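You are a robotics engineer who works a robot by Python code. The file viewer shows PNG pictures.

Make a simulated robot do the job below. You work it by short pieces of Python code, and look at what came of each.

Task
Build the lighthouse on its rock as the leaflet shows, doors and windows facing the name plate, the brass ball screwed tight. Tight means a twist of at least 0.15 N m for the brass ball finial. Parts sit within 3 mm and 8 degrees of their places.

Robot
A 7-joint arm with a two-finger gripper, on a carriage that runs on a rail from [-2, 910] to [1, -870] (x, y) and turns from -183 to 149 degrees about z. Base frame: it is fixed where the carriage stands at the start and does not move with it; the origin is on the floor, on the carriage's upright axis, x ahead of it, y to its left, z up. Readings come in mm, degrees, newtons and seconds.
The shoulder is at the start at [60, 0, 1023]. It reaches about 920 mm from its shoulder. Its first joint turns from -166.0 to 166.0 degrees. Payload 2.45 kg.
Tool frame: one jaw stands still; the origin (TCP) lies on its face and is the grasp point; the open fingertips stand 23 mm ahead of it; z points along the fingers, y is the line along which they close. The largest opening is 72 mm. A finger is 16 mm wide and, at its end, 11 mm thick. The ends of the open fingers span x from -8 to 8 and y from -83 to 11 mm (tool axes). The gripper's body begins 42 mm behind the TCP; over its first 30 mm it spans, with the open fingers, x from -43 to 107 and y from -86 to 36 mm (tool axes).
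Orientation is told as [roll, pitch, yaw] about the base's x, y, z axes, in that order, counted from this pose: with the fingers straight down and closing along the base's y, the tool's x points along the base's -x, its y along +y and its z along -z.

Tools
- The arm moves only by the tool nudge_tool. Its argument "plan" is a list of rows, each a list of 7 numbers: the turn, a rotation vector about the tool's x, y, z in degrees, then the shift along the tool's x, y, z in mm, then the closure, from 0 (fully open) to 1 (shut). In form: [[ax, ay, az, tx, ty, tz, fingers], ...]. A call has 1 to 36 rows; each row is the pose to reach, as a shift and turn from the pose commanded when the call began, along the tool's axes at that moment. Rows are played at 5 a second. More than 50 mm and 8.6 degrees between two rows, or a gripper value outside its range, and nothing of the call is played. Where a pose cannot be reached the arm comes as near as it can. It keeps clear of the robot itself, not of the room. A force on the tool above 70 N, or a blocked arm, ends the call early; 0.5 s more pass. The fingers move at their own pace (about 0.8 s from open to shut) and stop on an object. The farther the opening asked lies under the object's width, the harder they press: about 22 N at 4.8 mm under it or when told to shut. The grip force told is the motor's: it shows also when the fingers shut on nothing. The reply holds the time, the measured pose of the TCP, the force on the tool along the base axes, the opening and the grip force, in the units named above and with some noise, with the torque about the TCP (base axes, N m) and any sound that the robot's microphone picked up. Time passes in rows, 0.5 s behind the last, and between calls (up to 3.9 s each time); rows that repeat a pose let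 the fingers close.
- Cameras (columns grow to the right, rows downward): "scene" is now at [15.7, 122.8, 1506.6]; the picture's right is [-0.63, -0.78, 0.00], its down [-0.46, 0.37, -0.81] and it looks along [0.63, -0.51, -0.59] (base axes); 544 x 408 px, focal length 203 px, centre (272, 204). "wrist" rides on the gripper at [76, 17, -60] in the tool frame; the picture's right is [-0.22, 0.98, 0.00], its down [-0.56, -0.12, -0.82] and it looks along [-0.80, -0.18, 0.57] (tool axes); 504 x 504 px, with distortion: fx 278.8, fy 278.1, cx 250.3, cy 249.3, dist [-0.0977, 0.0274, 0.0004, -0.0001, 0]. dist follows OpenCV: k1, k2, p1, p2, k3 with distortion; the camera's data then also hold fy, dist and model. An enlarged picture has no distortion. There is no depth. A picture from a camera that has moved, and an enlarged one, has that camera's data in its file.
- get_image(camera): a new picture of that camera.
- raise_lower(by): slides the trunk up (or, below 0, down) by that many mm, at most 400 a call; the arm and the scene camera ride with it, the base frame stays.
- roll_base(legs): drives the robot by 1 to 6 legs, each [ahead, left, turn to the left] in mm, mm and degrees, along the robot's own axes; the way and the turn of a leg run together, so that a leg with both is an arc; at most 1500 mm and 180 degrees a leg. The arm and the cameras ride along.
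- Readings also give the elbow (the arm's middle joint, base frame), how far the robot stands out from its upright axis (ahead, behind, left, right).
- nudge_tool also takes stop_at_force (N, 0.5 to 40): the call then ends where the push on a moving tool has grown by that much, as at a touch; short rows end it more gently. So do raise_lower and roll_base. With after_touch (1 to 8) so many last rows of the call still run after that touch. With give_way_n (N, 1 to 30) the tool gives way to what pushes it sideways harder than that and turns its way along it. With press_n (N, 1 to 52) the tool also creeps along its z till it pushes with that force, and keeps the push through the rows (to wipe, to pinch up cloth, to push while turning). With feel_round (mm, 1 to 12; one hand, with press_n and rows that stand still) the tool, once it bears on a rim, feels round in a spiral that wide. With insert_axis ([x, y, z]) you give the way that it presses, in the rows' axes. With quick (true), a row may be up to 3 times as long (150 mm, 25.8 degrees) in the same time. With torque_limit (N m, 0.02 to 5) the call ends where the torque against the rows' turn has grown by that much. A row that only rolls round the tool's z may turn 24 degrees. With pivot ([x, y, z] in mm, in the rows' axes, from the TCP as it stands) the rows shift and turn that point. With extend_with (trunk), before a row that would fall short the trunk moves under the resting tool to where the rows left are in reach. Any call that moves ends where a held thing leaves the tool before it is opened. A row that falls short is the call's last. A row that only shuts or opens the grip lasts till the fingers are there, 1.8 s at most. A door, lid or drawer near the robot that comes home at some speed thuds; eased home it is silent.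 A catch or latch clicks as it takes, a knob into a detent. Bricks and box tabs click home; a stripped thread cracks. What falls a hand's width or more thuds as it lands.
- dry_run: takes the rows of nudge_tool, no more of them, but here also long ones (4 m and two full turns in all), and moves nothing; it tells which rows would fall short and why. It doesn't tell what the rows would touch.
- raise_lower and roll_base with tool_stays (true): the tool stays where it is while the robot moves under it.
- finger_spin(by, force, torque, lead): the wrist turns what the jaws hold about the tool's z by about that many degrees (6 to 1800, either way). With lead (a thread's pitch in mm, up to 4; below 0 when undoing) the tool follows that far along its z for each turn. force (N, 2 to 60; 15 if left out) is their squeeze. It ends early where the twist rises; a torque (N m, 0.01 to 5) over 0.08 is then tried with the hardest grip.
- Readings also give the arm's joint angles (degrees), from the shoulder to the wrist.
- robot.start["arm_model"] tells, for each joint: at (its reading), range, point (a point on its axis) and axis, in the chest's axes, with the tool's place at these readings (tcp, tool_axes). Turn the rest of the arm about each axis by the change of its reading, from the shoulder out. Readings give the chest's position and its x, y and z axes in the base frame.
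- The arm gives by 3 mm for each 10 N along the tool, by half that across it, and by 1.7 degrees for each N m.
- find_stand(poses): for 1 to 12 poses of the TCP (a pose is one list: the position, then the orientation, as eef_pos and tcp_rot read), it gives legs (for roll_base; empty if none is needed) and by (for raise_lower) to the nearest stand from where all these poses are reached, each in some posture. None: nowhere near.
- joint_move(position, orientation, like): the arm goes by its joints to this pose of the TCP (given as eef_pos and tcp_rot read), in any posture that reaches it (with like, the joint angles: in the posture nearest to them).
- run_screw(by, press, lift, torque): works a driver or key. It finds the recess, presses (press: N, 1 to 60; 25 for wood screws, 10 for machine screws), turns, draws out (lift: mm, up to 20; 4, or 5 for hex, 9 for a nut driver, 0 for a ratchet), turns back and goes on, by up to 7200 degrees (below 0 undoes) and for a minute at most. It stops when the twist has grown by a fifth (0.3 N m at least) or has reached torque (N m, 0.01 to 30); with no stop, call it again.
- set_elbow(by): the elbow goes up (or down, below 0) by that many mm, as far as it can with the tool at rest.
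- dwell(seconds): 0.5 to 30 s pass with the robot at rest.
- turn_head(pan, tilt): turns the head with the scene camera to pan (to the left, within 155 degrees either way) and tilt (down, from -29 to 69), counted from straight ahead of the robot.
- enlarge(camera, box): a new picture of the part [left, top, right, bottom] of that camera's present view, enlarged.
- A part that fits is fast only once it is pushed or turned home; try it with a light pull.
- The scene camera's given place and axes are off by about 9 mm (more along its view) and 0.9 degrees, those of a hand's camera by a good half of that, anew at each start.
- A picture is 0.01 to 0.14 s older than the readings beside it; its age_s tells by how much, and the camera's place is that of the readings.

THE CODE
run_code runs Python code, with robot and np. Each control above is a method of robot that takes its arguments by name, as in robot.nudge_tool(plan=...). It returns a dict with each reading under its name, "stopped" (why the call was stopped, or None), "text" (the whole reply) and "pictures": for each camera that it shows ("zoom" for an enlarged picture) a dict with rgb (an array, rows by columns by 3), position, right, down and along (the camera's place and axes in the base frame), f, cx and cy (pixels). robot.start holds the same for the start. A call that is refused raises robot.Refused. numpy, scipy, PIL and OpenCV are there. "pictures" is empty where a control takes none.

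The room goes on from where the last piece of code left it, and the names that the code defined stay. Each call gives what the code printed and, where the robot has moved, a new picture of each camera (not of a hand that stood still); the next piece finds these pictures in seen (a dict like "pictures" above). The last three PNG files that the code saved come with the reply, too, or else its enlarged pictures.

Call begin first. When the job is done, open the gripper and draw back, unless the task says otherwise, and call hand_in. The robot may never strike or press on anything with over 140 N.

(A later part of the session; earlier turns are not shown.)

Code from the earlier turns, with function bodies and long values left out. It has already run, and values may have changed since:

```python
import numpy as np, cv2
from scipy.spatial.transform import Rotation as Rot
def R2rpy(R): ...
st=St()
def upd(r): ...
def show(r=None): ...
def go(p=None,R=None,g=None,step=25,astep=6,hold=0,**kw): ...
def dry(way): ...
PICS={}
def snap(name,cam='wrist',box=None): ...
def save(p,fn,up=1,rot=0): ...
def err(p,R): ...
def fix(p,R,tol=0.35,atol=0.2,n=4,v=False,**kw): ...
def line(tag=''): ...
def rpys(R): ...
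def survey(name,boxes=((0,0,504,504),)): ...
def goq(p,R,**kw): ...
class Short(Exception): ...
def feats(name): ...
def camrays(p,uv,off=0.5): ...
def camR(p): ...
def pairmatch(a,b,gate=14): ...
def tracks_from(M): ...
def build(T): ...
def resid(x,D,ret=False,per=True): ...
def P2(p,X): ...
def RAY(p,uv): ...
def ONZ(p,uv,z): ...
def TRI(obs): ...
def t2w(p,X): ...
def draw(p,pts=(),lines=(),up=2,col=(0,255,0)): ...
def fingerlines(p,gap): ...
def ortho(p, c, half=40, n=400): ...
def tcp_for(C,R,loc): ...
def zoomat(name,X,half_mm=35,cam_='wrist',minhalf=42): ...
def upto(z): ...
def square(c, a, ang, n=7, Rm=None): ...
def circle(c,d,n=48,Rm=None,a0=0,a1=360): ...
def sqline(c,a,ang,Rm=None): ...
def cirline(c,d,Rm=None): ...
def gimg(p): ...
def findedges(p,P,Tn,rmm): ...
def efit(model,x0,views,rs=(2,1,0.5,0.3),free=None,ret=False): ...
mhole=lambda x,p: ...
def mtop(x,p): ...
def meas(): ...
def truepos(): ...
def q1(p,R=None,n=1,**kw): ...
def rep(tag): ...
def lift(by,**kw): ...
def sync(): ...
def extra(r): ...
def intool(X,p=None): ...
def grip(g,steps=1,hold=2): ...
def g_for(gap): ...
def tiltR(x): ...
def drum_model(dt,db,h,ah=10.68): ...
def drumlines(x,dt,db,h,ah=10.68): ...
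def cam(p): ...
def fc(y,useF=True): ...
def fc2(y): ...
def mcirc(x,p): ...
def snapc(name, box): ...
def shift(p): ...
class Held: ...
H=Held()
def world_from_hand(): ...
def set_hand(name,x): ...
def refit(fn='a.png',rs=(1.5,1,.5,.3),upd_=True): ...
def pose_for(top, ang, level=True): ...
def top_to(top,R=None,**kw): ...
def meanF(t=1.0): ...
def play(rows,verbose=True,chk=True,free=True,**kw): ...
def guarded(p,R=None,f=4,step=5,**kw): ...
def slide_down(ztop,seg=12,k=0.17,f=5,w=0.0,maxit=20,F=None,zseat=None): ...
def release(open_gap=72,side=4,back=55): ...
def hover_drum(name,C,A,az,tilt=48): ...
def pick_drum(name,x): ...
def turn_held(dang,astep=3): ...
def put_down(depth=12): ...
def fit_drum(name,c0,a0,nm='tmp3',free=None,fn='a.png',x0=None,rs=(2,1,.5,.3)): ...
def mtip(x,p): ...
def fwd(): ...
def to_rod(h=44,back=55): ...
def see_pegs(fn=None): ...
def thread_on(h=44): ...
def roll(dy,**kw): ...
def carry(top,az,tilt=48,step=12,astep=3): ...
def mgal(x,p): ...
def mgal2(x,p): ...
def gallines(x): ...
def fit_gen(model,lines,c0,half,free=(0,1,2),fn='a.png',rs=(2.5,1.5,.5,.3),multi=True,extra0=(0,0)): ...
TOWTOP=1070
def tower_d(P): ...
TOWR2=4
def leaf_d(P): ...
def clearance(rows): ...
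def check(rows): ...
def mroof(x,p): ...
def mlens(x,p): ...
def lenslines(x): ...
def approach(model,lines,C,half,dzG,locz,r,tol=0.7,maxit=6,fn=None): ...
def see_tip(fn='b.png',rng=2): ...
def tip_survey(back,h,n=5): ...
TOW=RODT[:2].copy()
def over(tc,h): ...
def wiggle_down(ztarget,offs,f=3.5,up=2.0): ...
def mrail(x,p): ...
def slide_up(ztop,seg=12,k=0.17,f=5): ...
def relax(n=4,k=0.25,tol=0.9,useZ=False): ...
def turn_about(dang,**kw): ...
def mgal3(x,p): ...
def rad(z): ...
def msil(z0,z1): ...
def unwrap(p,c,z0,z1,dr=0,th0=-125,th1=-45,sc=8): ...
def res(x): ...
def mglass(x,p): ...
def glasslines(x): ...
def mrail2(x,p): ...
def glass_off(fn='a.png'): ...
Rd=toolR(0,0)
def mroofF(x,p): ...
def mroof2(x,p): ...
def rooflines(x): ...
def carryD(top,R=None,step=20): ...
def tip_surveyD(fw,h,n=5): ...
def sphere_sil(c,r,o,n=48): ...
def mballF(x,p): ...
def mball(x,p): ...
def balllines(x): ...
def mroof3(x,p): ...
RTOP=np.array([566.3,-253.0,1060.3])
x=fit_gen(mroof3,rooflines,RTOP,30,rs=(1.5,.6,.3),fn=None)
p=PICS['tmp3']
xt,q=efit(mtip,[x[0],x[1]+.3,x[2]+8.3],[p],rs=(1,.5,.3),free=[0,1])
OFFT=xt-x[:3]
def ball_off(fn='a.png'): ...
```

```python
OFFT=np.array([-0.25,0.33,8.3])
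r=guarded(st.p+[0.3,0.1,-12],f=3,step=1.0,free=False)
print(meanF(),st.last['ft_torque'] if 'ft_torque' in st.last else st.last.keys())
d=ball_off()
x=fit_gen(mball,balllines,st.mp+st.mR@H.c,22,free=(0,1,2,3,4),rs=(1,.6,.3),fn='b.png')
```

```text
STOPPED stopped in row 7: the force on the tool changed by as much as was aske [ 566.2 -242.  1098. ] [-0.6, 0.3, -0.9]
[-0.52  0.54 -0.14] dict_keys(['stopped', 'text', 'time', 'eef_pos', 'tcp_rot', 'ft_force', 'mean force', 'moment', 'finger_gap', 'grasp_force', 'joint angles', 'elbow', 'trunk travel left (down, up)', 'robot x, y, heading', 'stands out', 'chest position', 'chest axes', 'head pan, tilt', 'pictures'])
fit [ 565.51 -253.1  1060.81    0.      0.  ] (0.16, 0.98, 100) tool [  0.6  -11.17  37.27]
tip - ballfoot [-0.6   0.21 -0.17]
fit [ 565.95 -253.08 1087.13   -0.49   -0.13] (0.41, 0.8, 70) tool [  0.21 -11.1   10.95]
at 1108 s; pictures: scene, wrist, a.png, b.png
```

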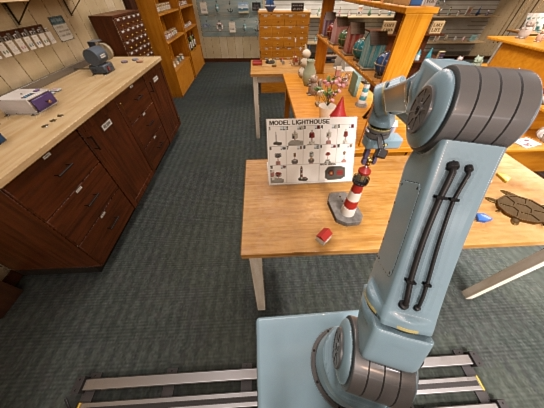

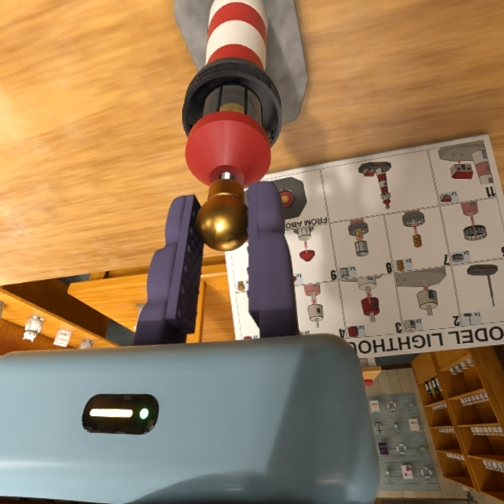

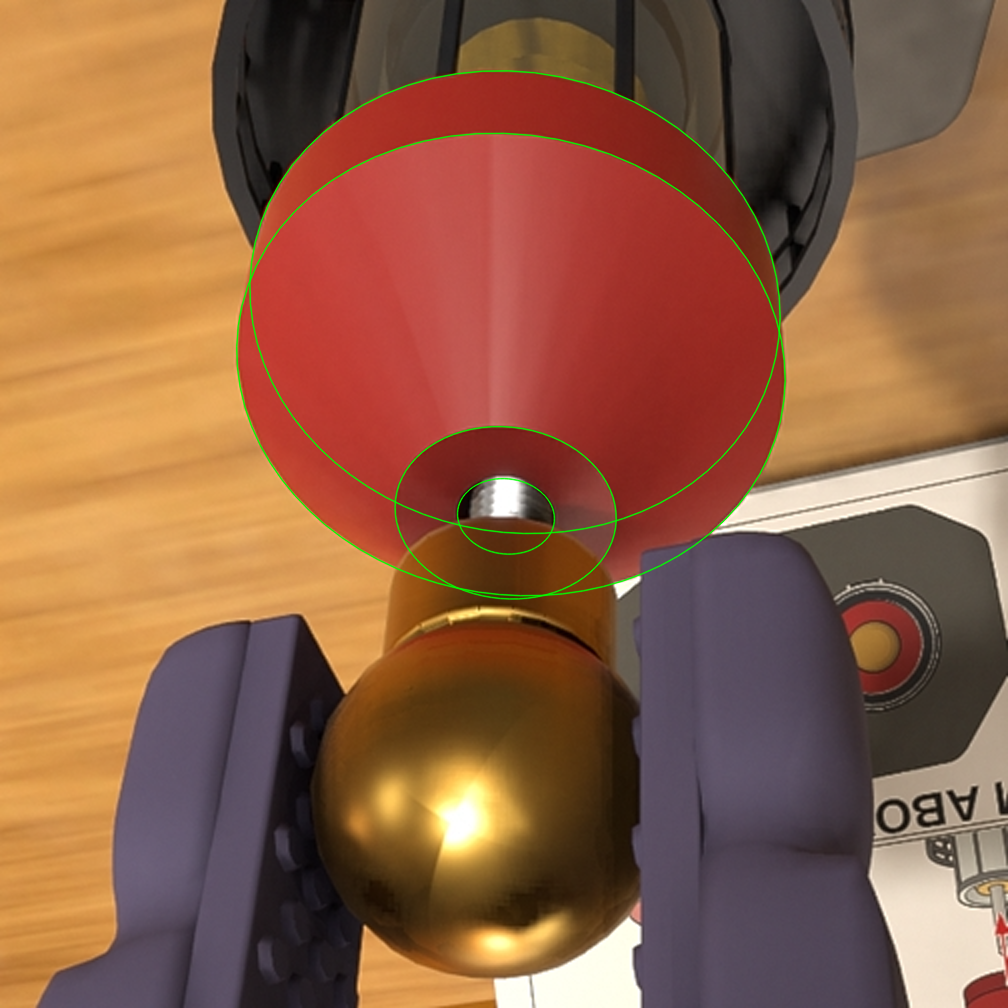

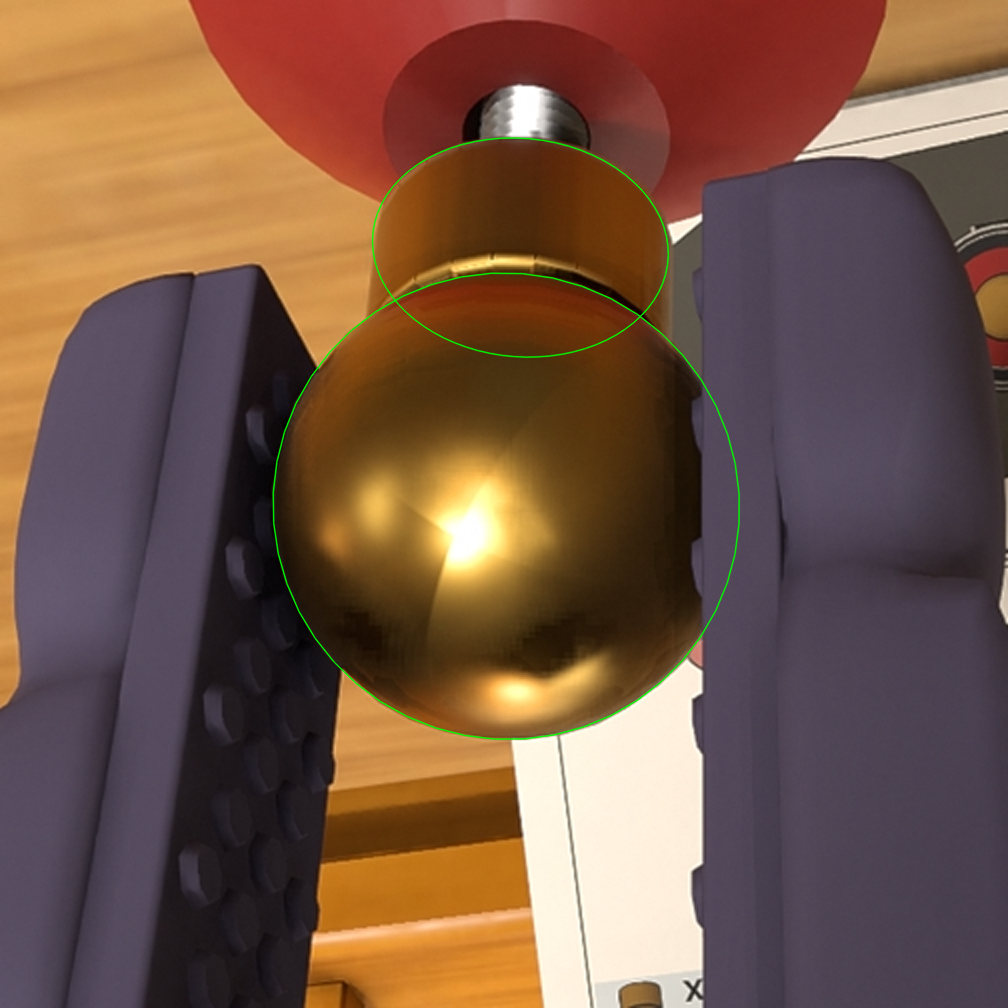

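```python
play([(st.p+[-0.6,0.25,2],st.R,st.grip)],verbose=False,free=False,chk=False)
d=ball_off(None)
r=guarded(st.p+[np.clip(d[0],-1,1),np.clip(d[1],-1,1),-7],f=3.5,step=1.0,free=False)
print(meanF(),st.last['moment'])
d=ball_off()
r=play([(st.p,st.R,st.grip)]*8,press_n=4,chk=False);print(r['text'][-400:])
d=ball_off()
```

```text
fit [ 565.74 -252.48 1060.56    0.      0.  ] (0.18, 0.97, 100) tool [ -0.43 -11.24  39.42]
tip - ballfoot [ 0.43  0.13 -2.32]
STOPPED stopped in row 8: the force on the tool changed by as much as was aske [ 564.7 -241.7 1092.5] [-1.9, 0.8, -0.2]
[-1.99  0.92 -1.33] [0.02, -0.01, -0.01]
fit [ 564.78 -253.22 1060.28    0.      0.  ] (0.21, 0.97, 98) tool [ -0.21 -11.58  32.2 ]
tip - ballfoot [ 0.18 -0.21  4.9 ]
TEXT: mean force: [-0.18, 0.37, 3.43]
t 1113.7 pos [564.6, -241.6, 1092.5] rot [0.0, 0.0, -0.1] F [0.1, -0.2, 4.7] M [0.03, 0.05, 0.0] gap 21.5 gf 20.1 stopped None
   q [19.7, 26.7, 2.0, 87.0, -23.3, 78.4, -38.1] elbow [266.5, -153.1, 1370.5]
, 87.0, -23.3, 78.4, -38.1]
elbow: [266.5, -153.1, 1370.5]
joints allow a turn about the tool's z of: [310.0, -150.0]
trunk travel left (down, up): [-507.0, 83.0]
robot x, y, heading: [1.2, -88.0, 1.5]
stands out: [626.0, 228.0, 1212.0, 993.0]
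chest position: [0.4, -89.7, 1024.0]
chest axes: [[0.9997, 0.0248, 0.0002], [-0.0248, 0.9997, -0.0001], [-0.0002, 0.0001, 1.0]]
head pan, tilt: [-5.0, 48.0]
fit [ 564.8  -253.18 1060.26    0.      0.  ] (0.19, 0.97, 98) tool [ -0.22 -11.58  32.24]
tip - ballfoot [ 0.27 -0.25  4.86]
at 1114 s; pictures: scene, wrist, a.png
```

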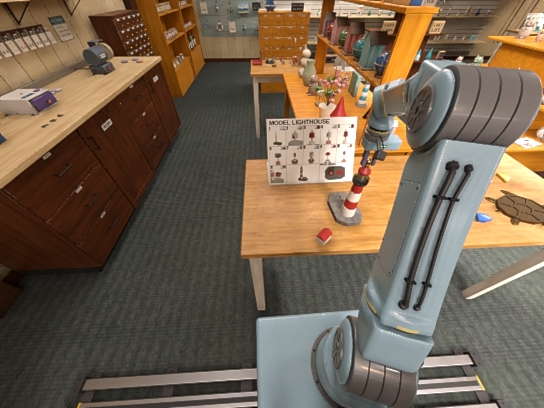

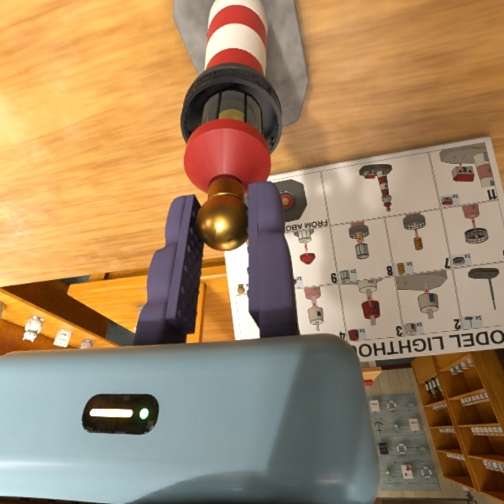

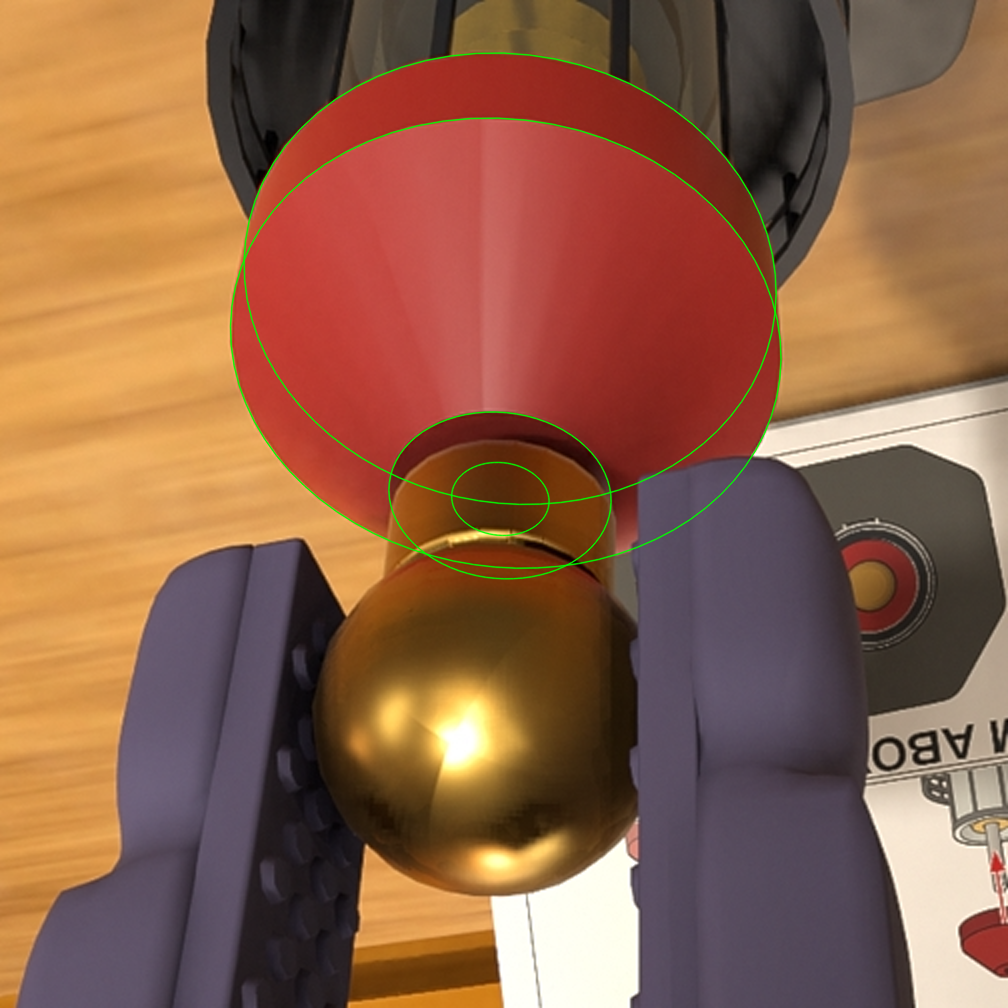

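```python
def spin(deg,astep=8,**kw):
    # + = clockwise from above (screws in)
    top=st.p+st.R@H.c;R0_=st.R.copy();n=max(1,int(np.ceil(abs(deg)/astep)));rows=[]
    for k in range(1,n+1):
        Rk=R0_@Rot.from_euler('z',deg*k/n,degrees=True).as_matrix();rows.append((top-Rk@H.c,Rk,st.grip))
    return play(rows,verbose=False,free=False,**kw)
def gapz(fn='a.png'):
    x=fit_gen(mroof3,rooflines,np.array([565.5,-253,1060.3]),32,rs=(1.5,.6,.3),fn=fn)
    t=intool(x[:3]);print('roof top in tool',t,'gap to foot',t[2]-H.c[2]-17.8);return t
for i in range(2):
    r=spin(90,press_n=4,torque_limit=0.1);print(r['stopped'],st.mp+st.mR@H.c,r['tcp_rot'],r['ft_force'],r['moment'])
    print(meanF(),st.last['moment']);gapz()
    if r['stopped']: break
```

```text
None [ 564.7  -253.56 1081.  ] [0.0, -0.2, -89.9] [-3.1, 0.6, 2.2] [-0.02, 0.02, 0.02]
[-2.88  0.79  2.05] [0.01, 0.02, 0.04]
fit [ 564.72 -254.38 1059.99    0.      0.  ] (0.25, 0.94, 100) tool [ -0.45 -10.98  32.01]
roof top in tool [ -0.45 -10.98  32.01] gap to foot 3.2068861286793897
None [ 565.16 -252.8  1081.1 ] [0.0, -0.1, -179.9] [-2.8, 3.9, 2.6] [-0.01, 0.02, 0.03]
[-2.7   2.94  2.33] [-0.02, 0.01, 0.0]
fit [ 565.17 -253.11 1060.41    0.      0.  ] (0.19, 0.97, 99) tool [  0.33 -10.64  31.6 ]
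roof top in tool [  0.33 -10.64  31.6 ] gap to foot 2.8033374754076945
at 1121 s; pictures: scene, wrist, a.png
```

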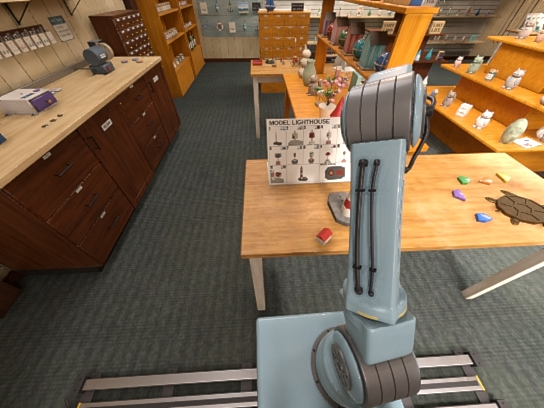

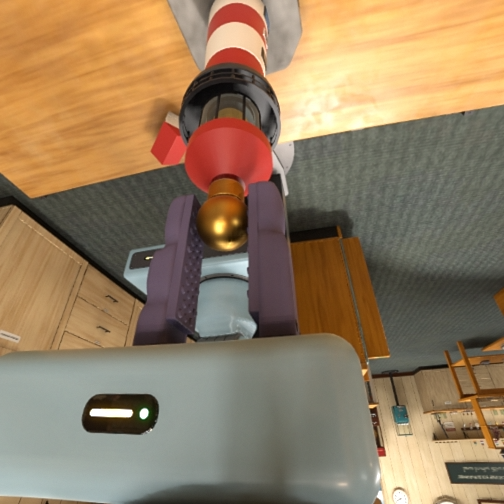

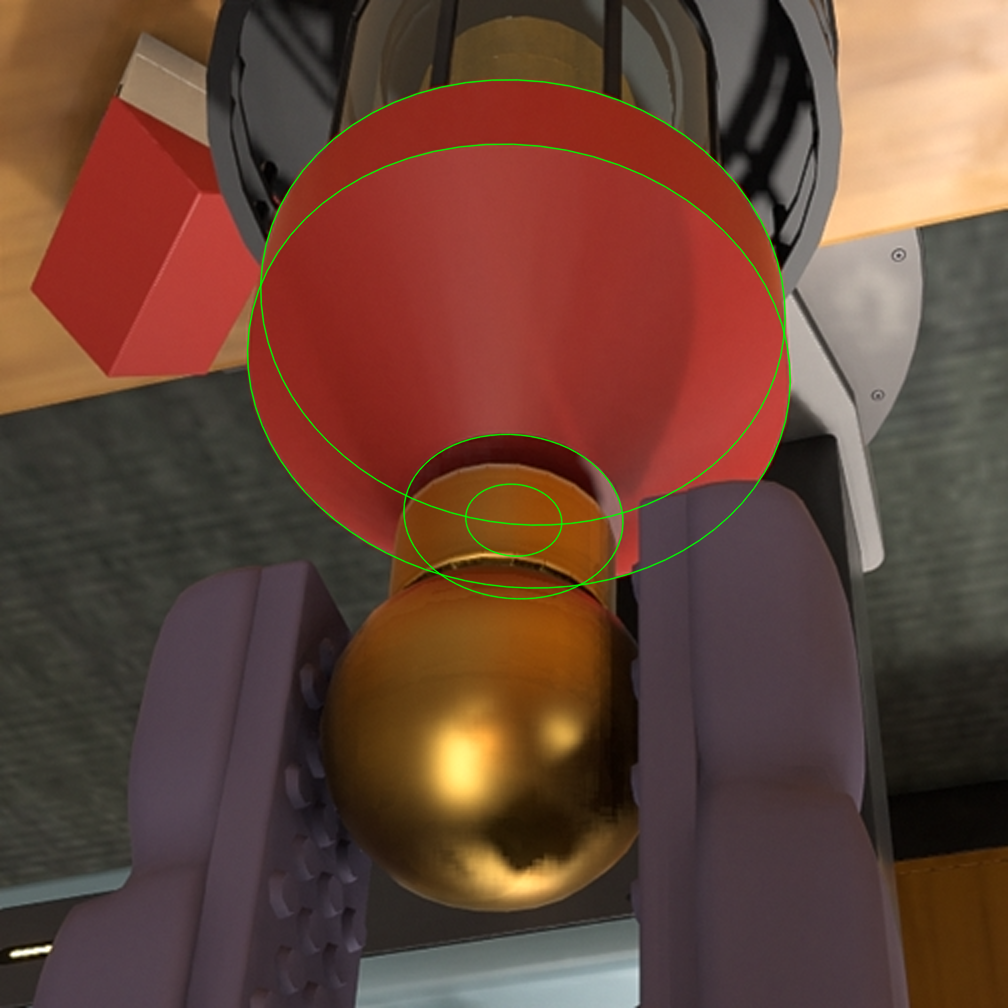

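```python
relax(k=0.2)
r=upd(robot.finger_spin(by=720,force=15,lead=1.0));sync();st.grip=g_for(r['finger_gap'])
print(r['text'])
t=gapz()
x=fit_gen(mball,balllines,st.mp+st.mR@np.array([t[0],t[1],t[2]-18.6]),22,free=(0,1,2),rs=(1.5,.6,.3),fn='b.png')
```

```text
relaxed [0.32 0.55 2.56]
time: 1146.9
eef_pos: [558.8, -250.0, 1092.6]
tcp_rot: [0.0, 0.6, 44.1]
ft_force: [-0.4, 2.7, 0.6]
moment: [0.07, -0.01, 0.04]
finger_gap: 21.5
grasp_force: 21.8
joint angles: [-18.7, 78.8, -116.7, 88.2, 9.3, 157.7, 173.6]
elbow: [442.0, 14.2, 1123.9]
trunk travel left (down, up): [-509.0, 81.0]
robot x, y, heading: [1.2, -88.0, 1.5]
stands out: [624.0, 228.0, 1212.0, 993.0]
chest position: [0.6, -89.8, 1025.2]
chest axes: [[0.9997, 0.0249, 0.0], [-0.0249, 0.9997, -0.0002], [0.0, 0.0002, 1.0]]
head pan, tilt: [-5.0, 48.0]
fingers rolled: 123.0
strokes: 5
stopped: the arm has no room for the strokes
fit [ 564.21 -253.61 1062.35    0.      0.  ] (0.58, 0.61, 38) tool [-1.69 -6.36 30.24]
roof top in tool [-1.69 -6.36 30.24] gap to foot 1.4384632916553848
fit [ 568.96 -253.62 1077.23    0.      0.  ] (0.85, 0.57, 61) tool [-4.94 -9.67 15.31]
at 1147 s; pictures: scene, wrist, a.png, b.png
```

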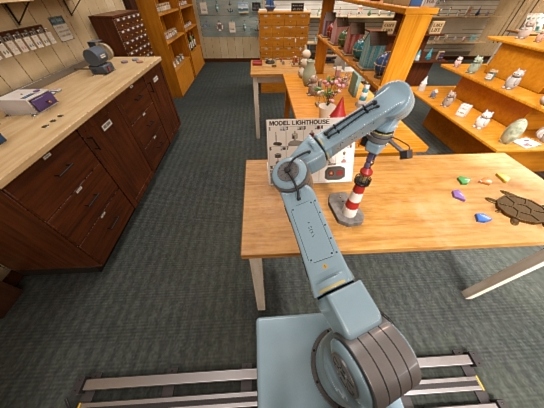

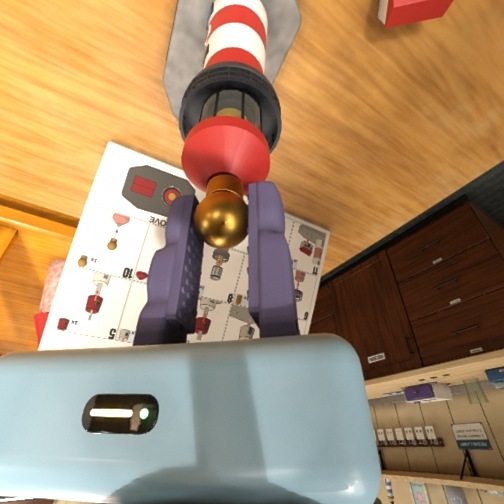

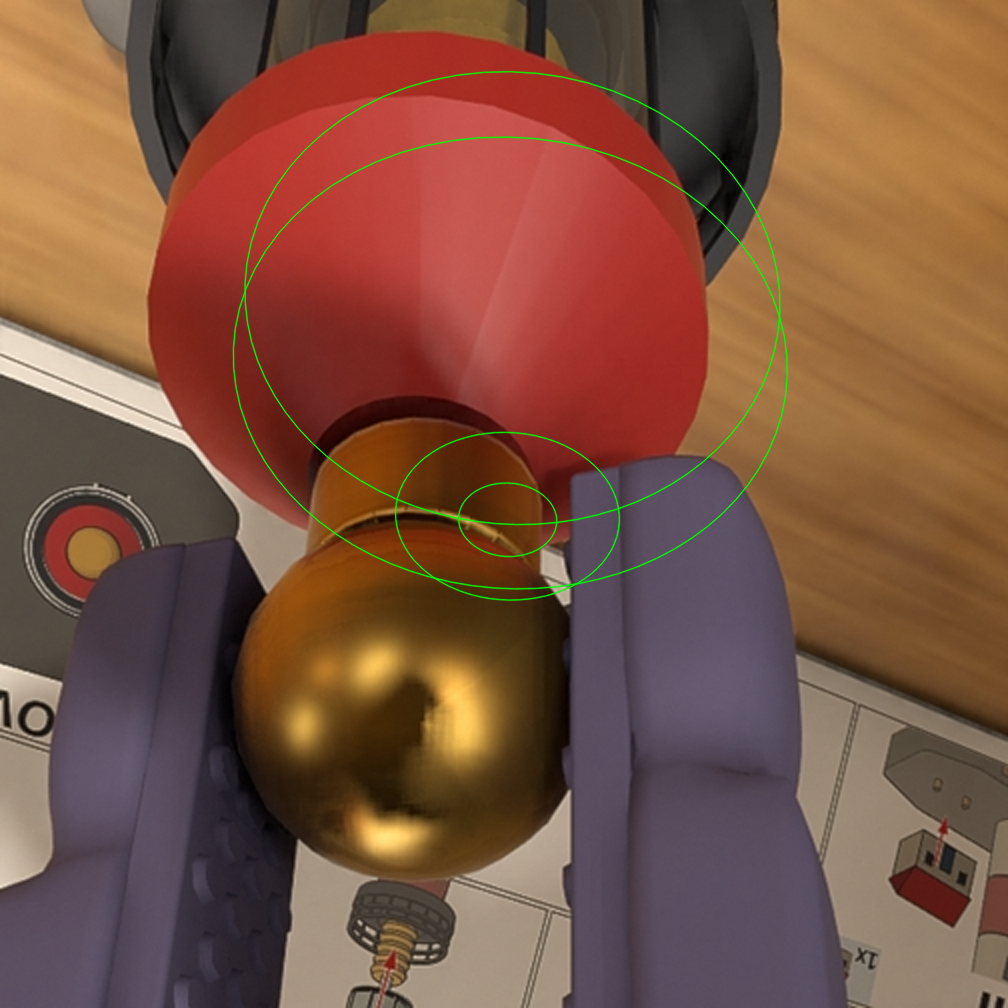

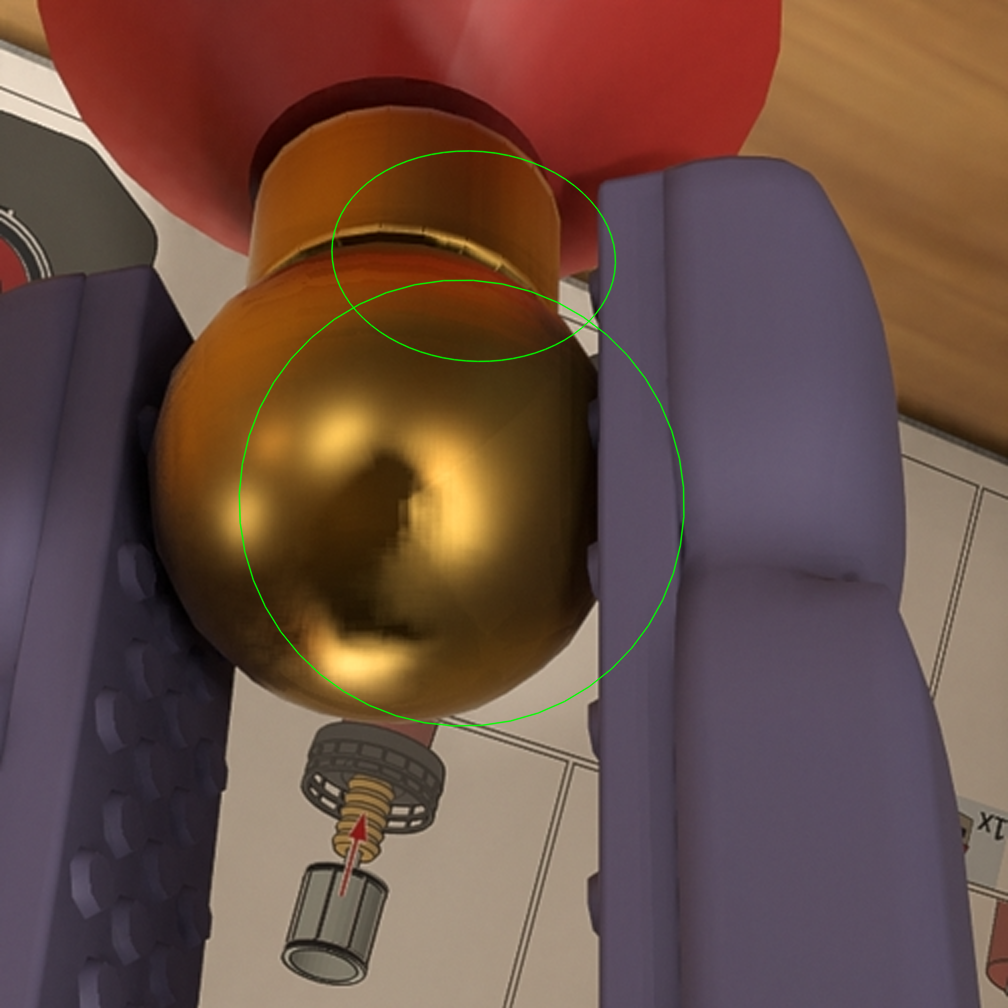

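```python
st.grip=g_for(15)
spin(-8)
for i in range(8):
    F=meanF(0.6);print(st.mp+st.mR@H.c,F,st.last['joint angles'],st.last['elbow'])
    n=np.linalg.norm(F[:2])
    if n<1.0: break
    play([(st.p+np.r_[F[:2]/n*1.1,0],st.R,st.grip)],verbose=False,free=False,chk=False)
p=snap('s','scene',(250,70,440,240));save(p,'a.png',2)
```

```text
[ 566.6  -258.59 1080.78] [-2.67  2.74 -0.03] [-19.0, 78.1, -115.9, 88.4, 11.2, 154.7, 168.5] [440.5, 15.7, 1124.8]
[ 566.5  -258.49 1080.78] [-1.39  0.82 -3.31] [-19.0, 78.1, -115.9, 88.5, 11.1, 154.7, 168.5] [440.5, 15.7, 1124.8]
[ 564.91 -258.2  1079.8 ] [ 4.51 -0.99 -2.54] [-19.1, 78.0, -115.9, 88.7, 11.2, 154.6, 168.3] [442.4, 17.7, 1126.5]
[ 564.85 -257.95 1079.78] [-1.01 -2.64 -3.61] [-19.1, 78.1, -115.9, 88.6, 11.0, 154.7, 168.5] [442.4, 17.7, 1126.5]
[ 564.8  -257.99 1079.78] [ 2.42 -0.96 -3.05] [-19.1, 78.0, -115.8, 88.7, 11.0, 154.7, 168.4] [442.4, 17.7, 1126.5]
[ 565.05 -259.08 1080.05] [-2.44  1.75 -3.01] [-19.0, 78.0, -115.7, 88.4, 11.0, 154.7, 168.4] [438.8, 15.9, 1124.9]
[ 564.76 -258.91 1079.97] [-1.15 -2.17 -0.87] [-19.0, 78.1, -115.8, 88.6, 11.0, 154.7, 168.4] [439.4, 16.9, 1127.5]
[ 564.82 -258.86 1079.98] [ 2.75 -1.12 -2.78] [-19.0, 78.0, -115.8, 88.7, 11.0, 154.6, 168.3] [439.4, 16.9, 1127.5]
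at 1156 s; pictures: scene, wrist, a.png
```

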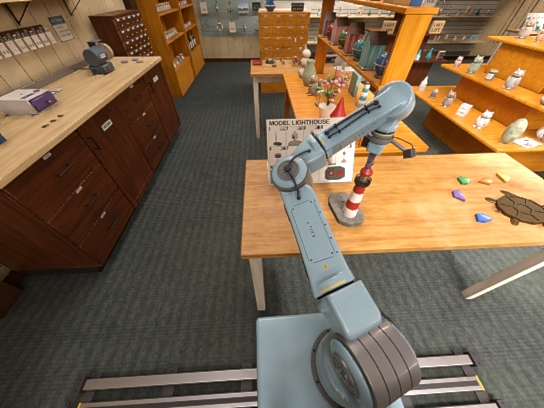

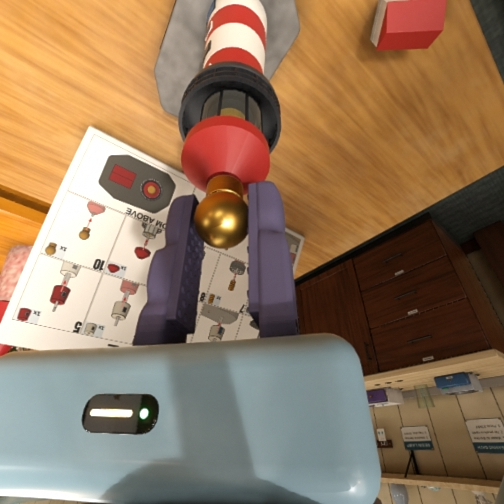

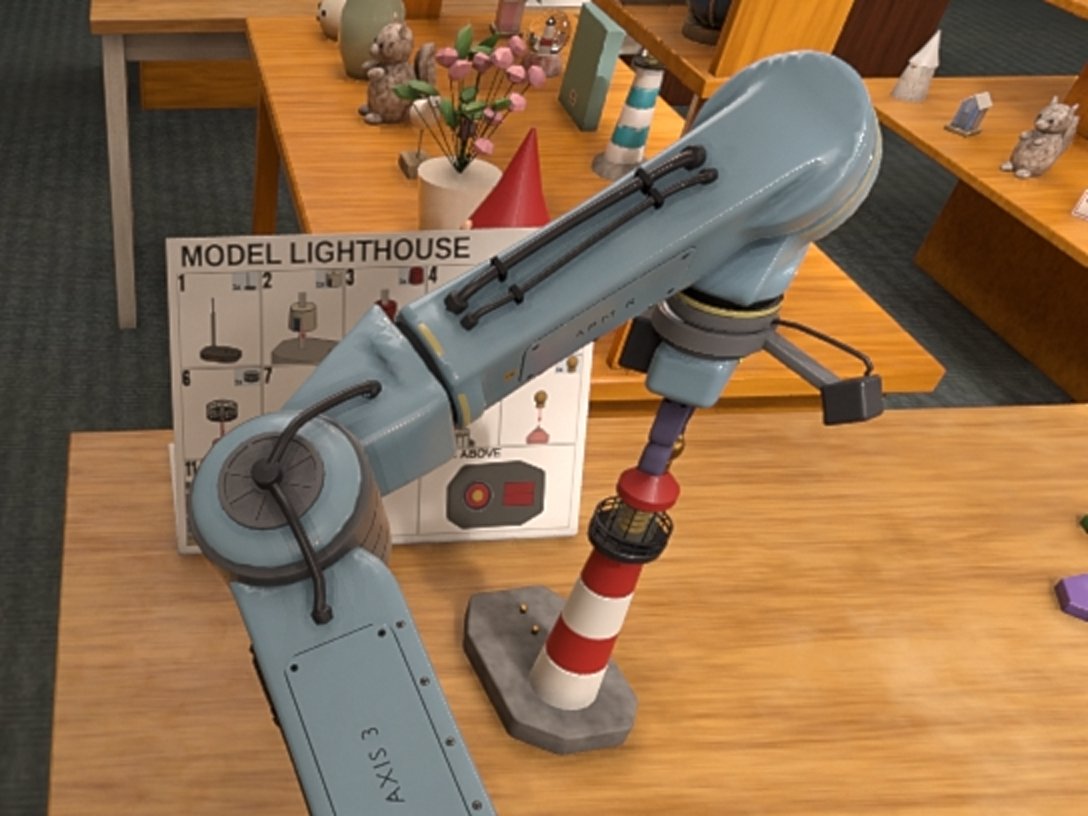

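```python
grip(g_for(32),steps=3,hold=3);sync()
guarded(st.p+st.R@[0,4,0],f=4,step=2)
guarded(st.p+[0,0,50],f=4,step=5)
show()
H.c=np.array([0,-15,11.])
r=spin(-90,astep=8);show()
r=upd(robot.set_elbow(by=250));print(r['stopped']);show()
```

```text
grip 0.5555555555555556 gap 31.7 gf 0.1 F [-4.4, 1.9, -0.7] mean force: [-2.37, 2.09, -2.53]
t 1161.5 pos [553.6, -250.2, 1143.1] rot [0.2, 0.6, 51.8] F [0.2, 1.0, 0.1] M [0.0, 0.01, -0.02] gap 31.7 gf 0.0 stopped None
   q [-18.8, 71.0, -114.8, 82.7, 5.0, 155.7, 170.4] elbow [426.2, 10.4, 1171.6]
t 1164.4 pos [556.3, -272.2, 1142.0] rot [0.2, -0.3, 141.9] F [0.3, -0.3, -0.7] M [0.02, 0.0, 0.0] gap 31.7 gf 0.1 stopped None
   q [-19.9, 56.3, -94.6, 80.8, 14.1, 122.9, 111.9] elbow [387.6, -2.2, 1252.8]
None
t 1166.7 pos [555.9, -271.9, 1142.2] rot [0.4, -0.2, 141.8] F [0.1, 0.1, 0.7] M [0.03, 0.0, 0.01] gap 31.7 gf 0.0 stopped None
   q [-0.3, 28.1, -33.9, 81.1, -11.4, 90.4, 158.6] elbow [280.9, -102.7, 1369.0]
at 1167 s; pictures: scene, wrist
```

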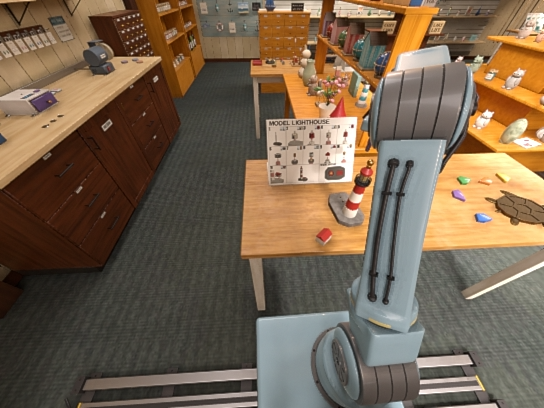

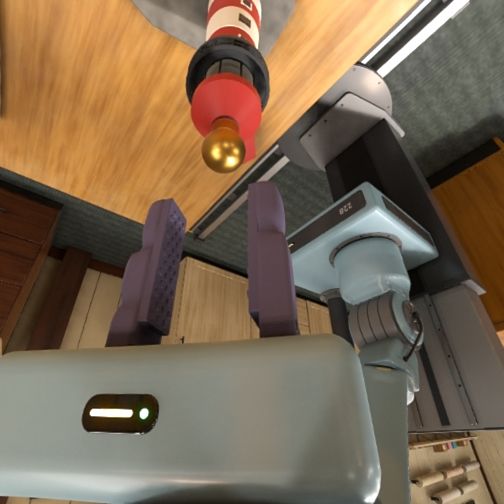

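```python
sync()
st.R=Rot.from_euler('z',141.8,degrees=True).as_matrix()@Rd
spin(-218);show()
x=fit_gen(mroof3,rooflines,np.array([566,-255,1060.3]),36,rs=(4,2,1,.6,.3))
xb=fit_gen(mball,balllines,x[:3]+[0,0,20],22,free=(0,1,2),rs=(1.5,.6,.3),fn='b.png')
print(xb[:3]-x[:3])
```

```text
Traceback (most recent call last):
  File "code144", line 3, in <module>
    spin(-218);show()
    ~~~~^^^^^^
  File "code140", line 6, in spin
    return play(rows,verbose=False,free=False,**kw)
  File "code42", line 5, in play
    if not t.startswith('every row is in reach'): raise Short(t)
                                                  ^^^^^^^^^^^^^^
Short: would fall short: row 24, 25, 26, 27, 28 (row 24: joint 6, 7 at its end (1 is at the shoulder); short by 1.0 mm and 77.0 degrees; another posture of the arm reaches the last pose; with extend_with the robot looks for a place from which the rows are in reach)
at 1167 s; pictures: scene, wrist
```

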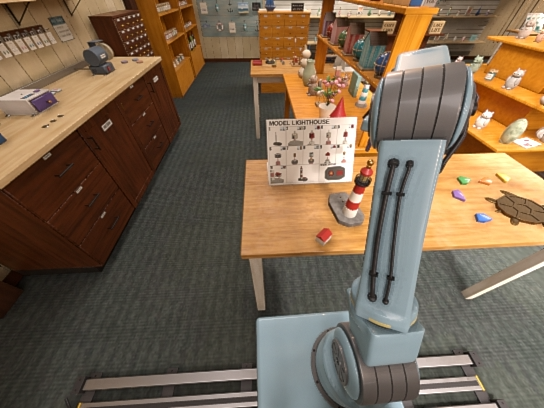

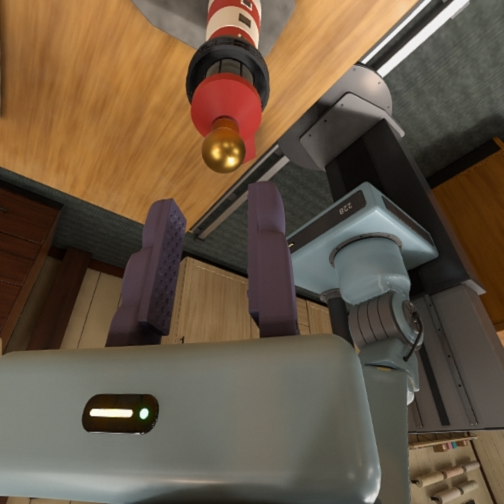

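```python
spin(-109);spin(-109);show()
x=fit_gen(mroof3,rooflines,np.array([566,-255,1060.3]),36,rs=(4,2,1,.6,.3))
xb=fit_gen(mball,balllines,x[:3]+[0,0,20],22,free=(0,1,2),rs=(1.5,.6,.3),fn='b.png')
print(xb[:3]-x[:3])
```

```text
t 1173.2 pos [566.6, -243.0, 1141.8] rot [-0.2, 0.6, -0.1] F [0.5, -0.1, -0.7] M [-0.03, -0.02, -0.03] gap 31.7 gf 0.1 stopped None
   q [27.5, 25.9, 14.0, 80.5, -32.8, 89.2, -37.8] elbow [253.2, -173.8, 1377.4]
fit [ 564.21 -260.54 1060.12    0.      0.  ] (0.23, 0.96, 100) tool [  1.5  -17.26  81.76]
fit [ 563.67 -260.05 1080.42    0.      0.  ] (0.31, 0.79, 78) tool [  2.26 -16.84  61.46]
[-0.54  0.49 20.3 ]
at 1173 s; pictures: scene, wrist, a.png, b.png
```

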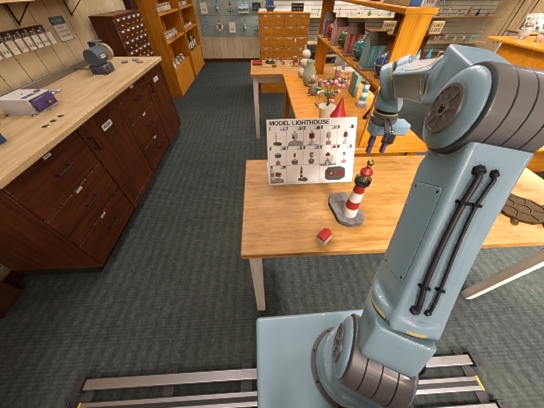

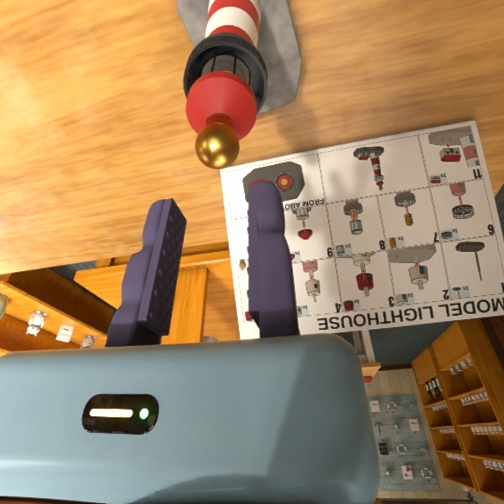

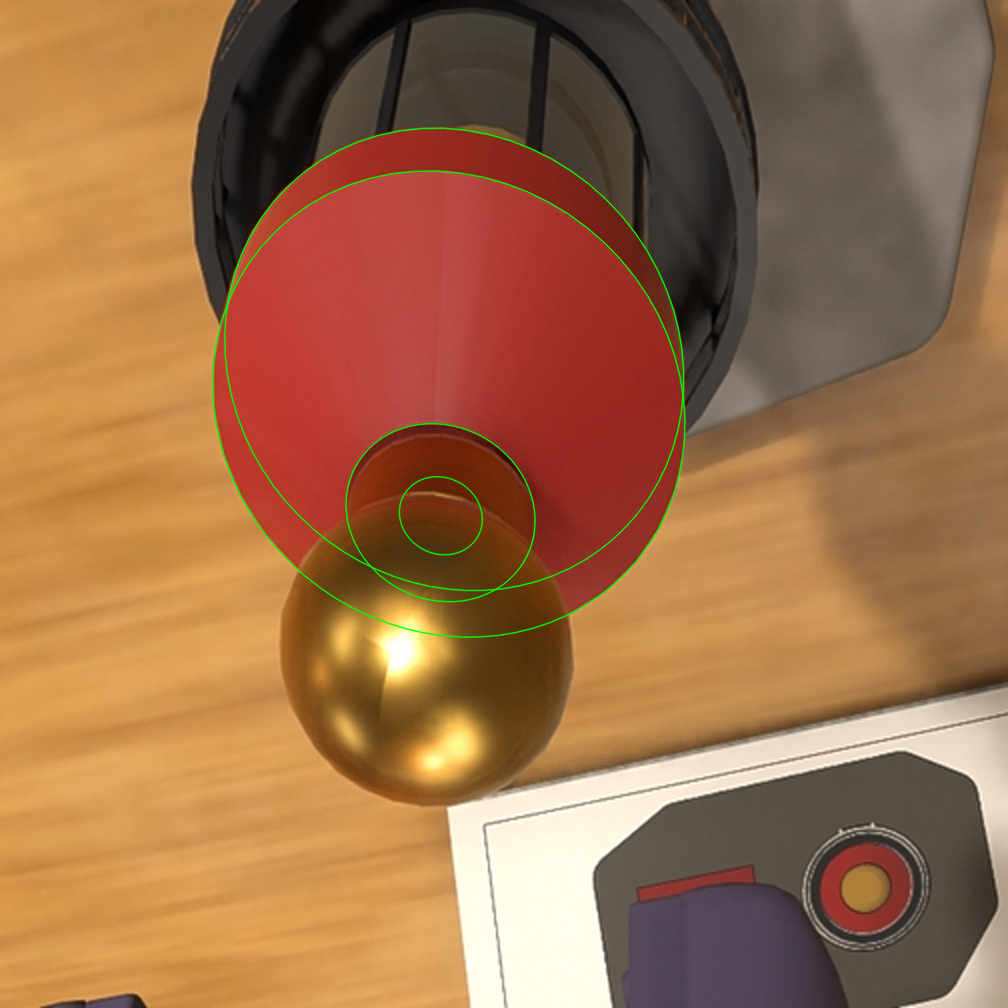

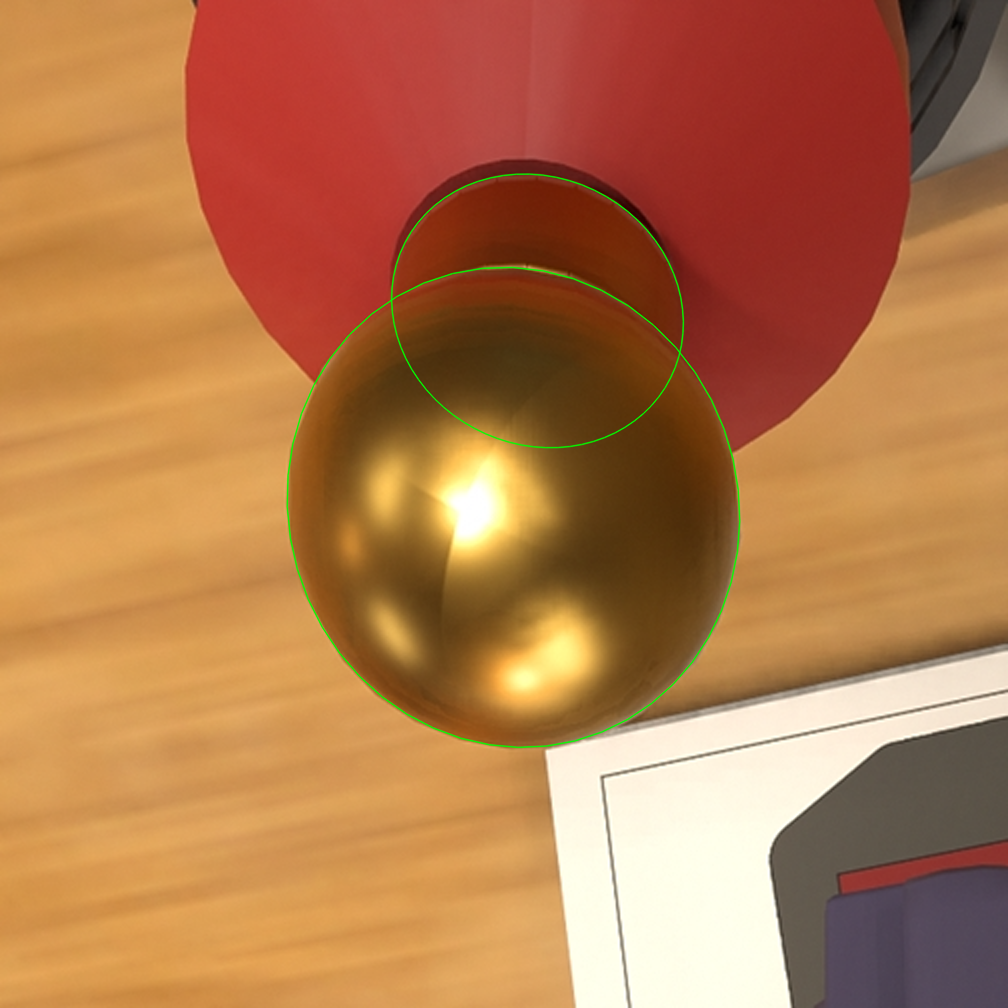

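```python
RODT=np.array([563.9,-260.2,1068.6]);print(TOW,TOWTOP,TOWR2)
TOW[:2]=RODT[:2]
BALL=np.array([563.9,-260.2,1080.0])
def yawR(y): return Rot.from_euler('z',y,degrees=True).as_matrix()@Rd
def yaw_now(): return R2rpy(st.R)[2]
def see_ball(fn='b.png'):
    c0=st.mp+st.mR@H.c
    xr=fit_gen(mroof3,rooflines,np.array([c0[0],c0[1],1060.2]),32,rs=(2,1,.6,.3),fn='a.png')
    # ball: x in tool from the roof (same axis within 0.5 mm)
    xb=fit_gen(mball,balllines,xr[:3]+[0,0,19],22,free=(0,1,2),rs=(1.5,.6,.3),fn=fn)
    print('ball-roof',xb[:3]-xr[:3]);return xb[:3],xr[:3]
def axis_torque(n=4):
    M=[];Fs=[]
    for i in range(n):
        F=meanF(0.5);M.append(st.last['moment']);Fs.append(F)
    M=np.mean(M,0);F=np.mean(Fs,0);rr=-(st.mR@H.c)/1000
    return (M+np.cross(rr,F))[2],F
H.c=np.array([0,-16.,11.]);st.R=yawR(0)
go(top_to([*BALL[:2],1130],yawR(50)),yawR(50),g=g_for(32),verbose=False)
guarded(top_to([*BALL[:2],1100]),f=3,step=4)
xb,xr=see_ball()
d=xb-(st.mp+st.mR@H.c);print(d)
guarded(st.p+d,f=3,step=3,free=False)
xb,xr=see_ball();show()
```

```text
[ 566.4 -252.2] 1070 4
fit [ 564.47 -260.38 1060.75    0.      0.  ] (0.24, 0.98, 100) tool [  1.46 -17.28  48.64]
fit [ 563.86 -260.03 1081.12    0.      0.  ] (0.32, 0.82, 78) tool [  1.76 -16.55  28.26]
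ball-roof [-0.61  0.35 20.38]
[ -0.84  -1.79 -17.25]
fit [ 563.28 -260.56 1060.33    0.      0.  ] (0.21, 0.94, 99) tool [ -1.79 -16.58  31.3 ]
fit [ 562.57 -260.35 1080.76    0.      0.  ] (0.25, 0.79, 78) tool [ -1.35 -15.83  10.87]
ball-roof [-0.71  0.21 20.43]
t 1178.9 pos [549.7, -251.1, 1091.7] rot [0.2, 0.4, 49.7] F [0.3, -0.4, -0.3] M [-0.02, -0.01, 0.03] gap 31.7 gf 0.1 stopped None
   q [36.8, 27.0, 24.9, 89.9, -34.6, 78.2, -79.6] elbow [247.3, -199.9, 1369.4]
at 1179 s; pictures: scene, wrist, a.png, b.png
```

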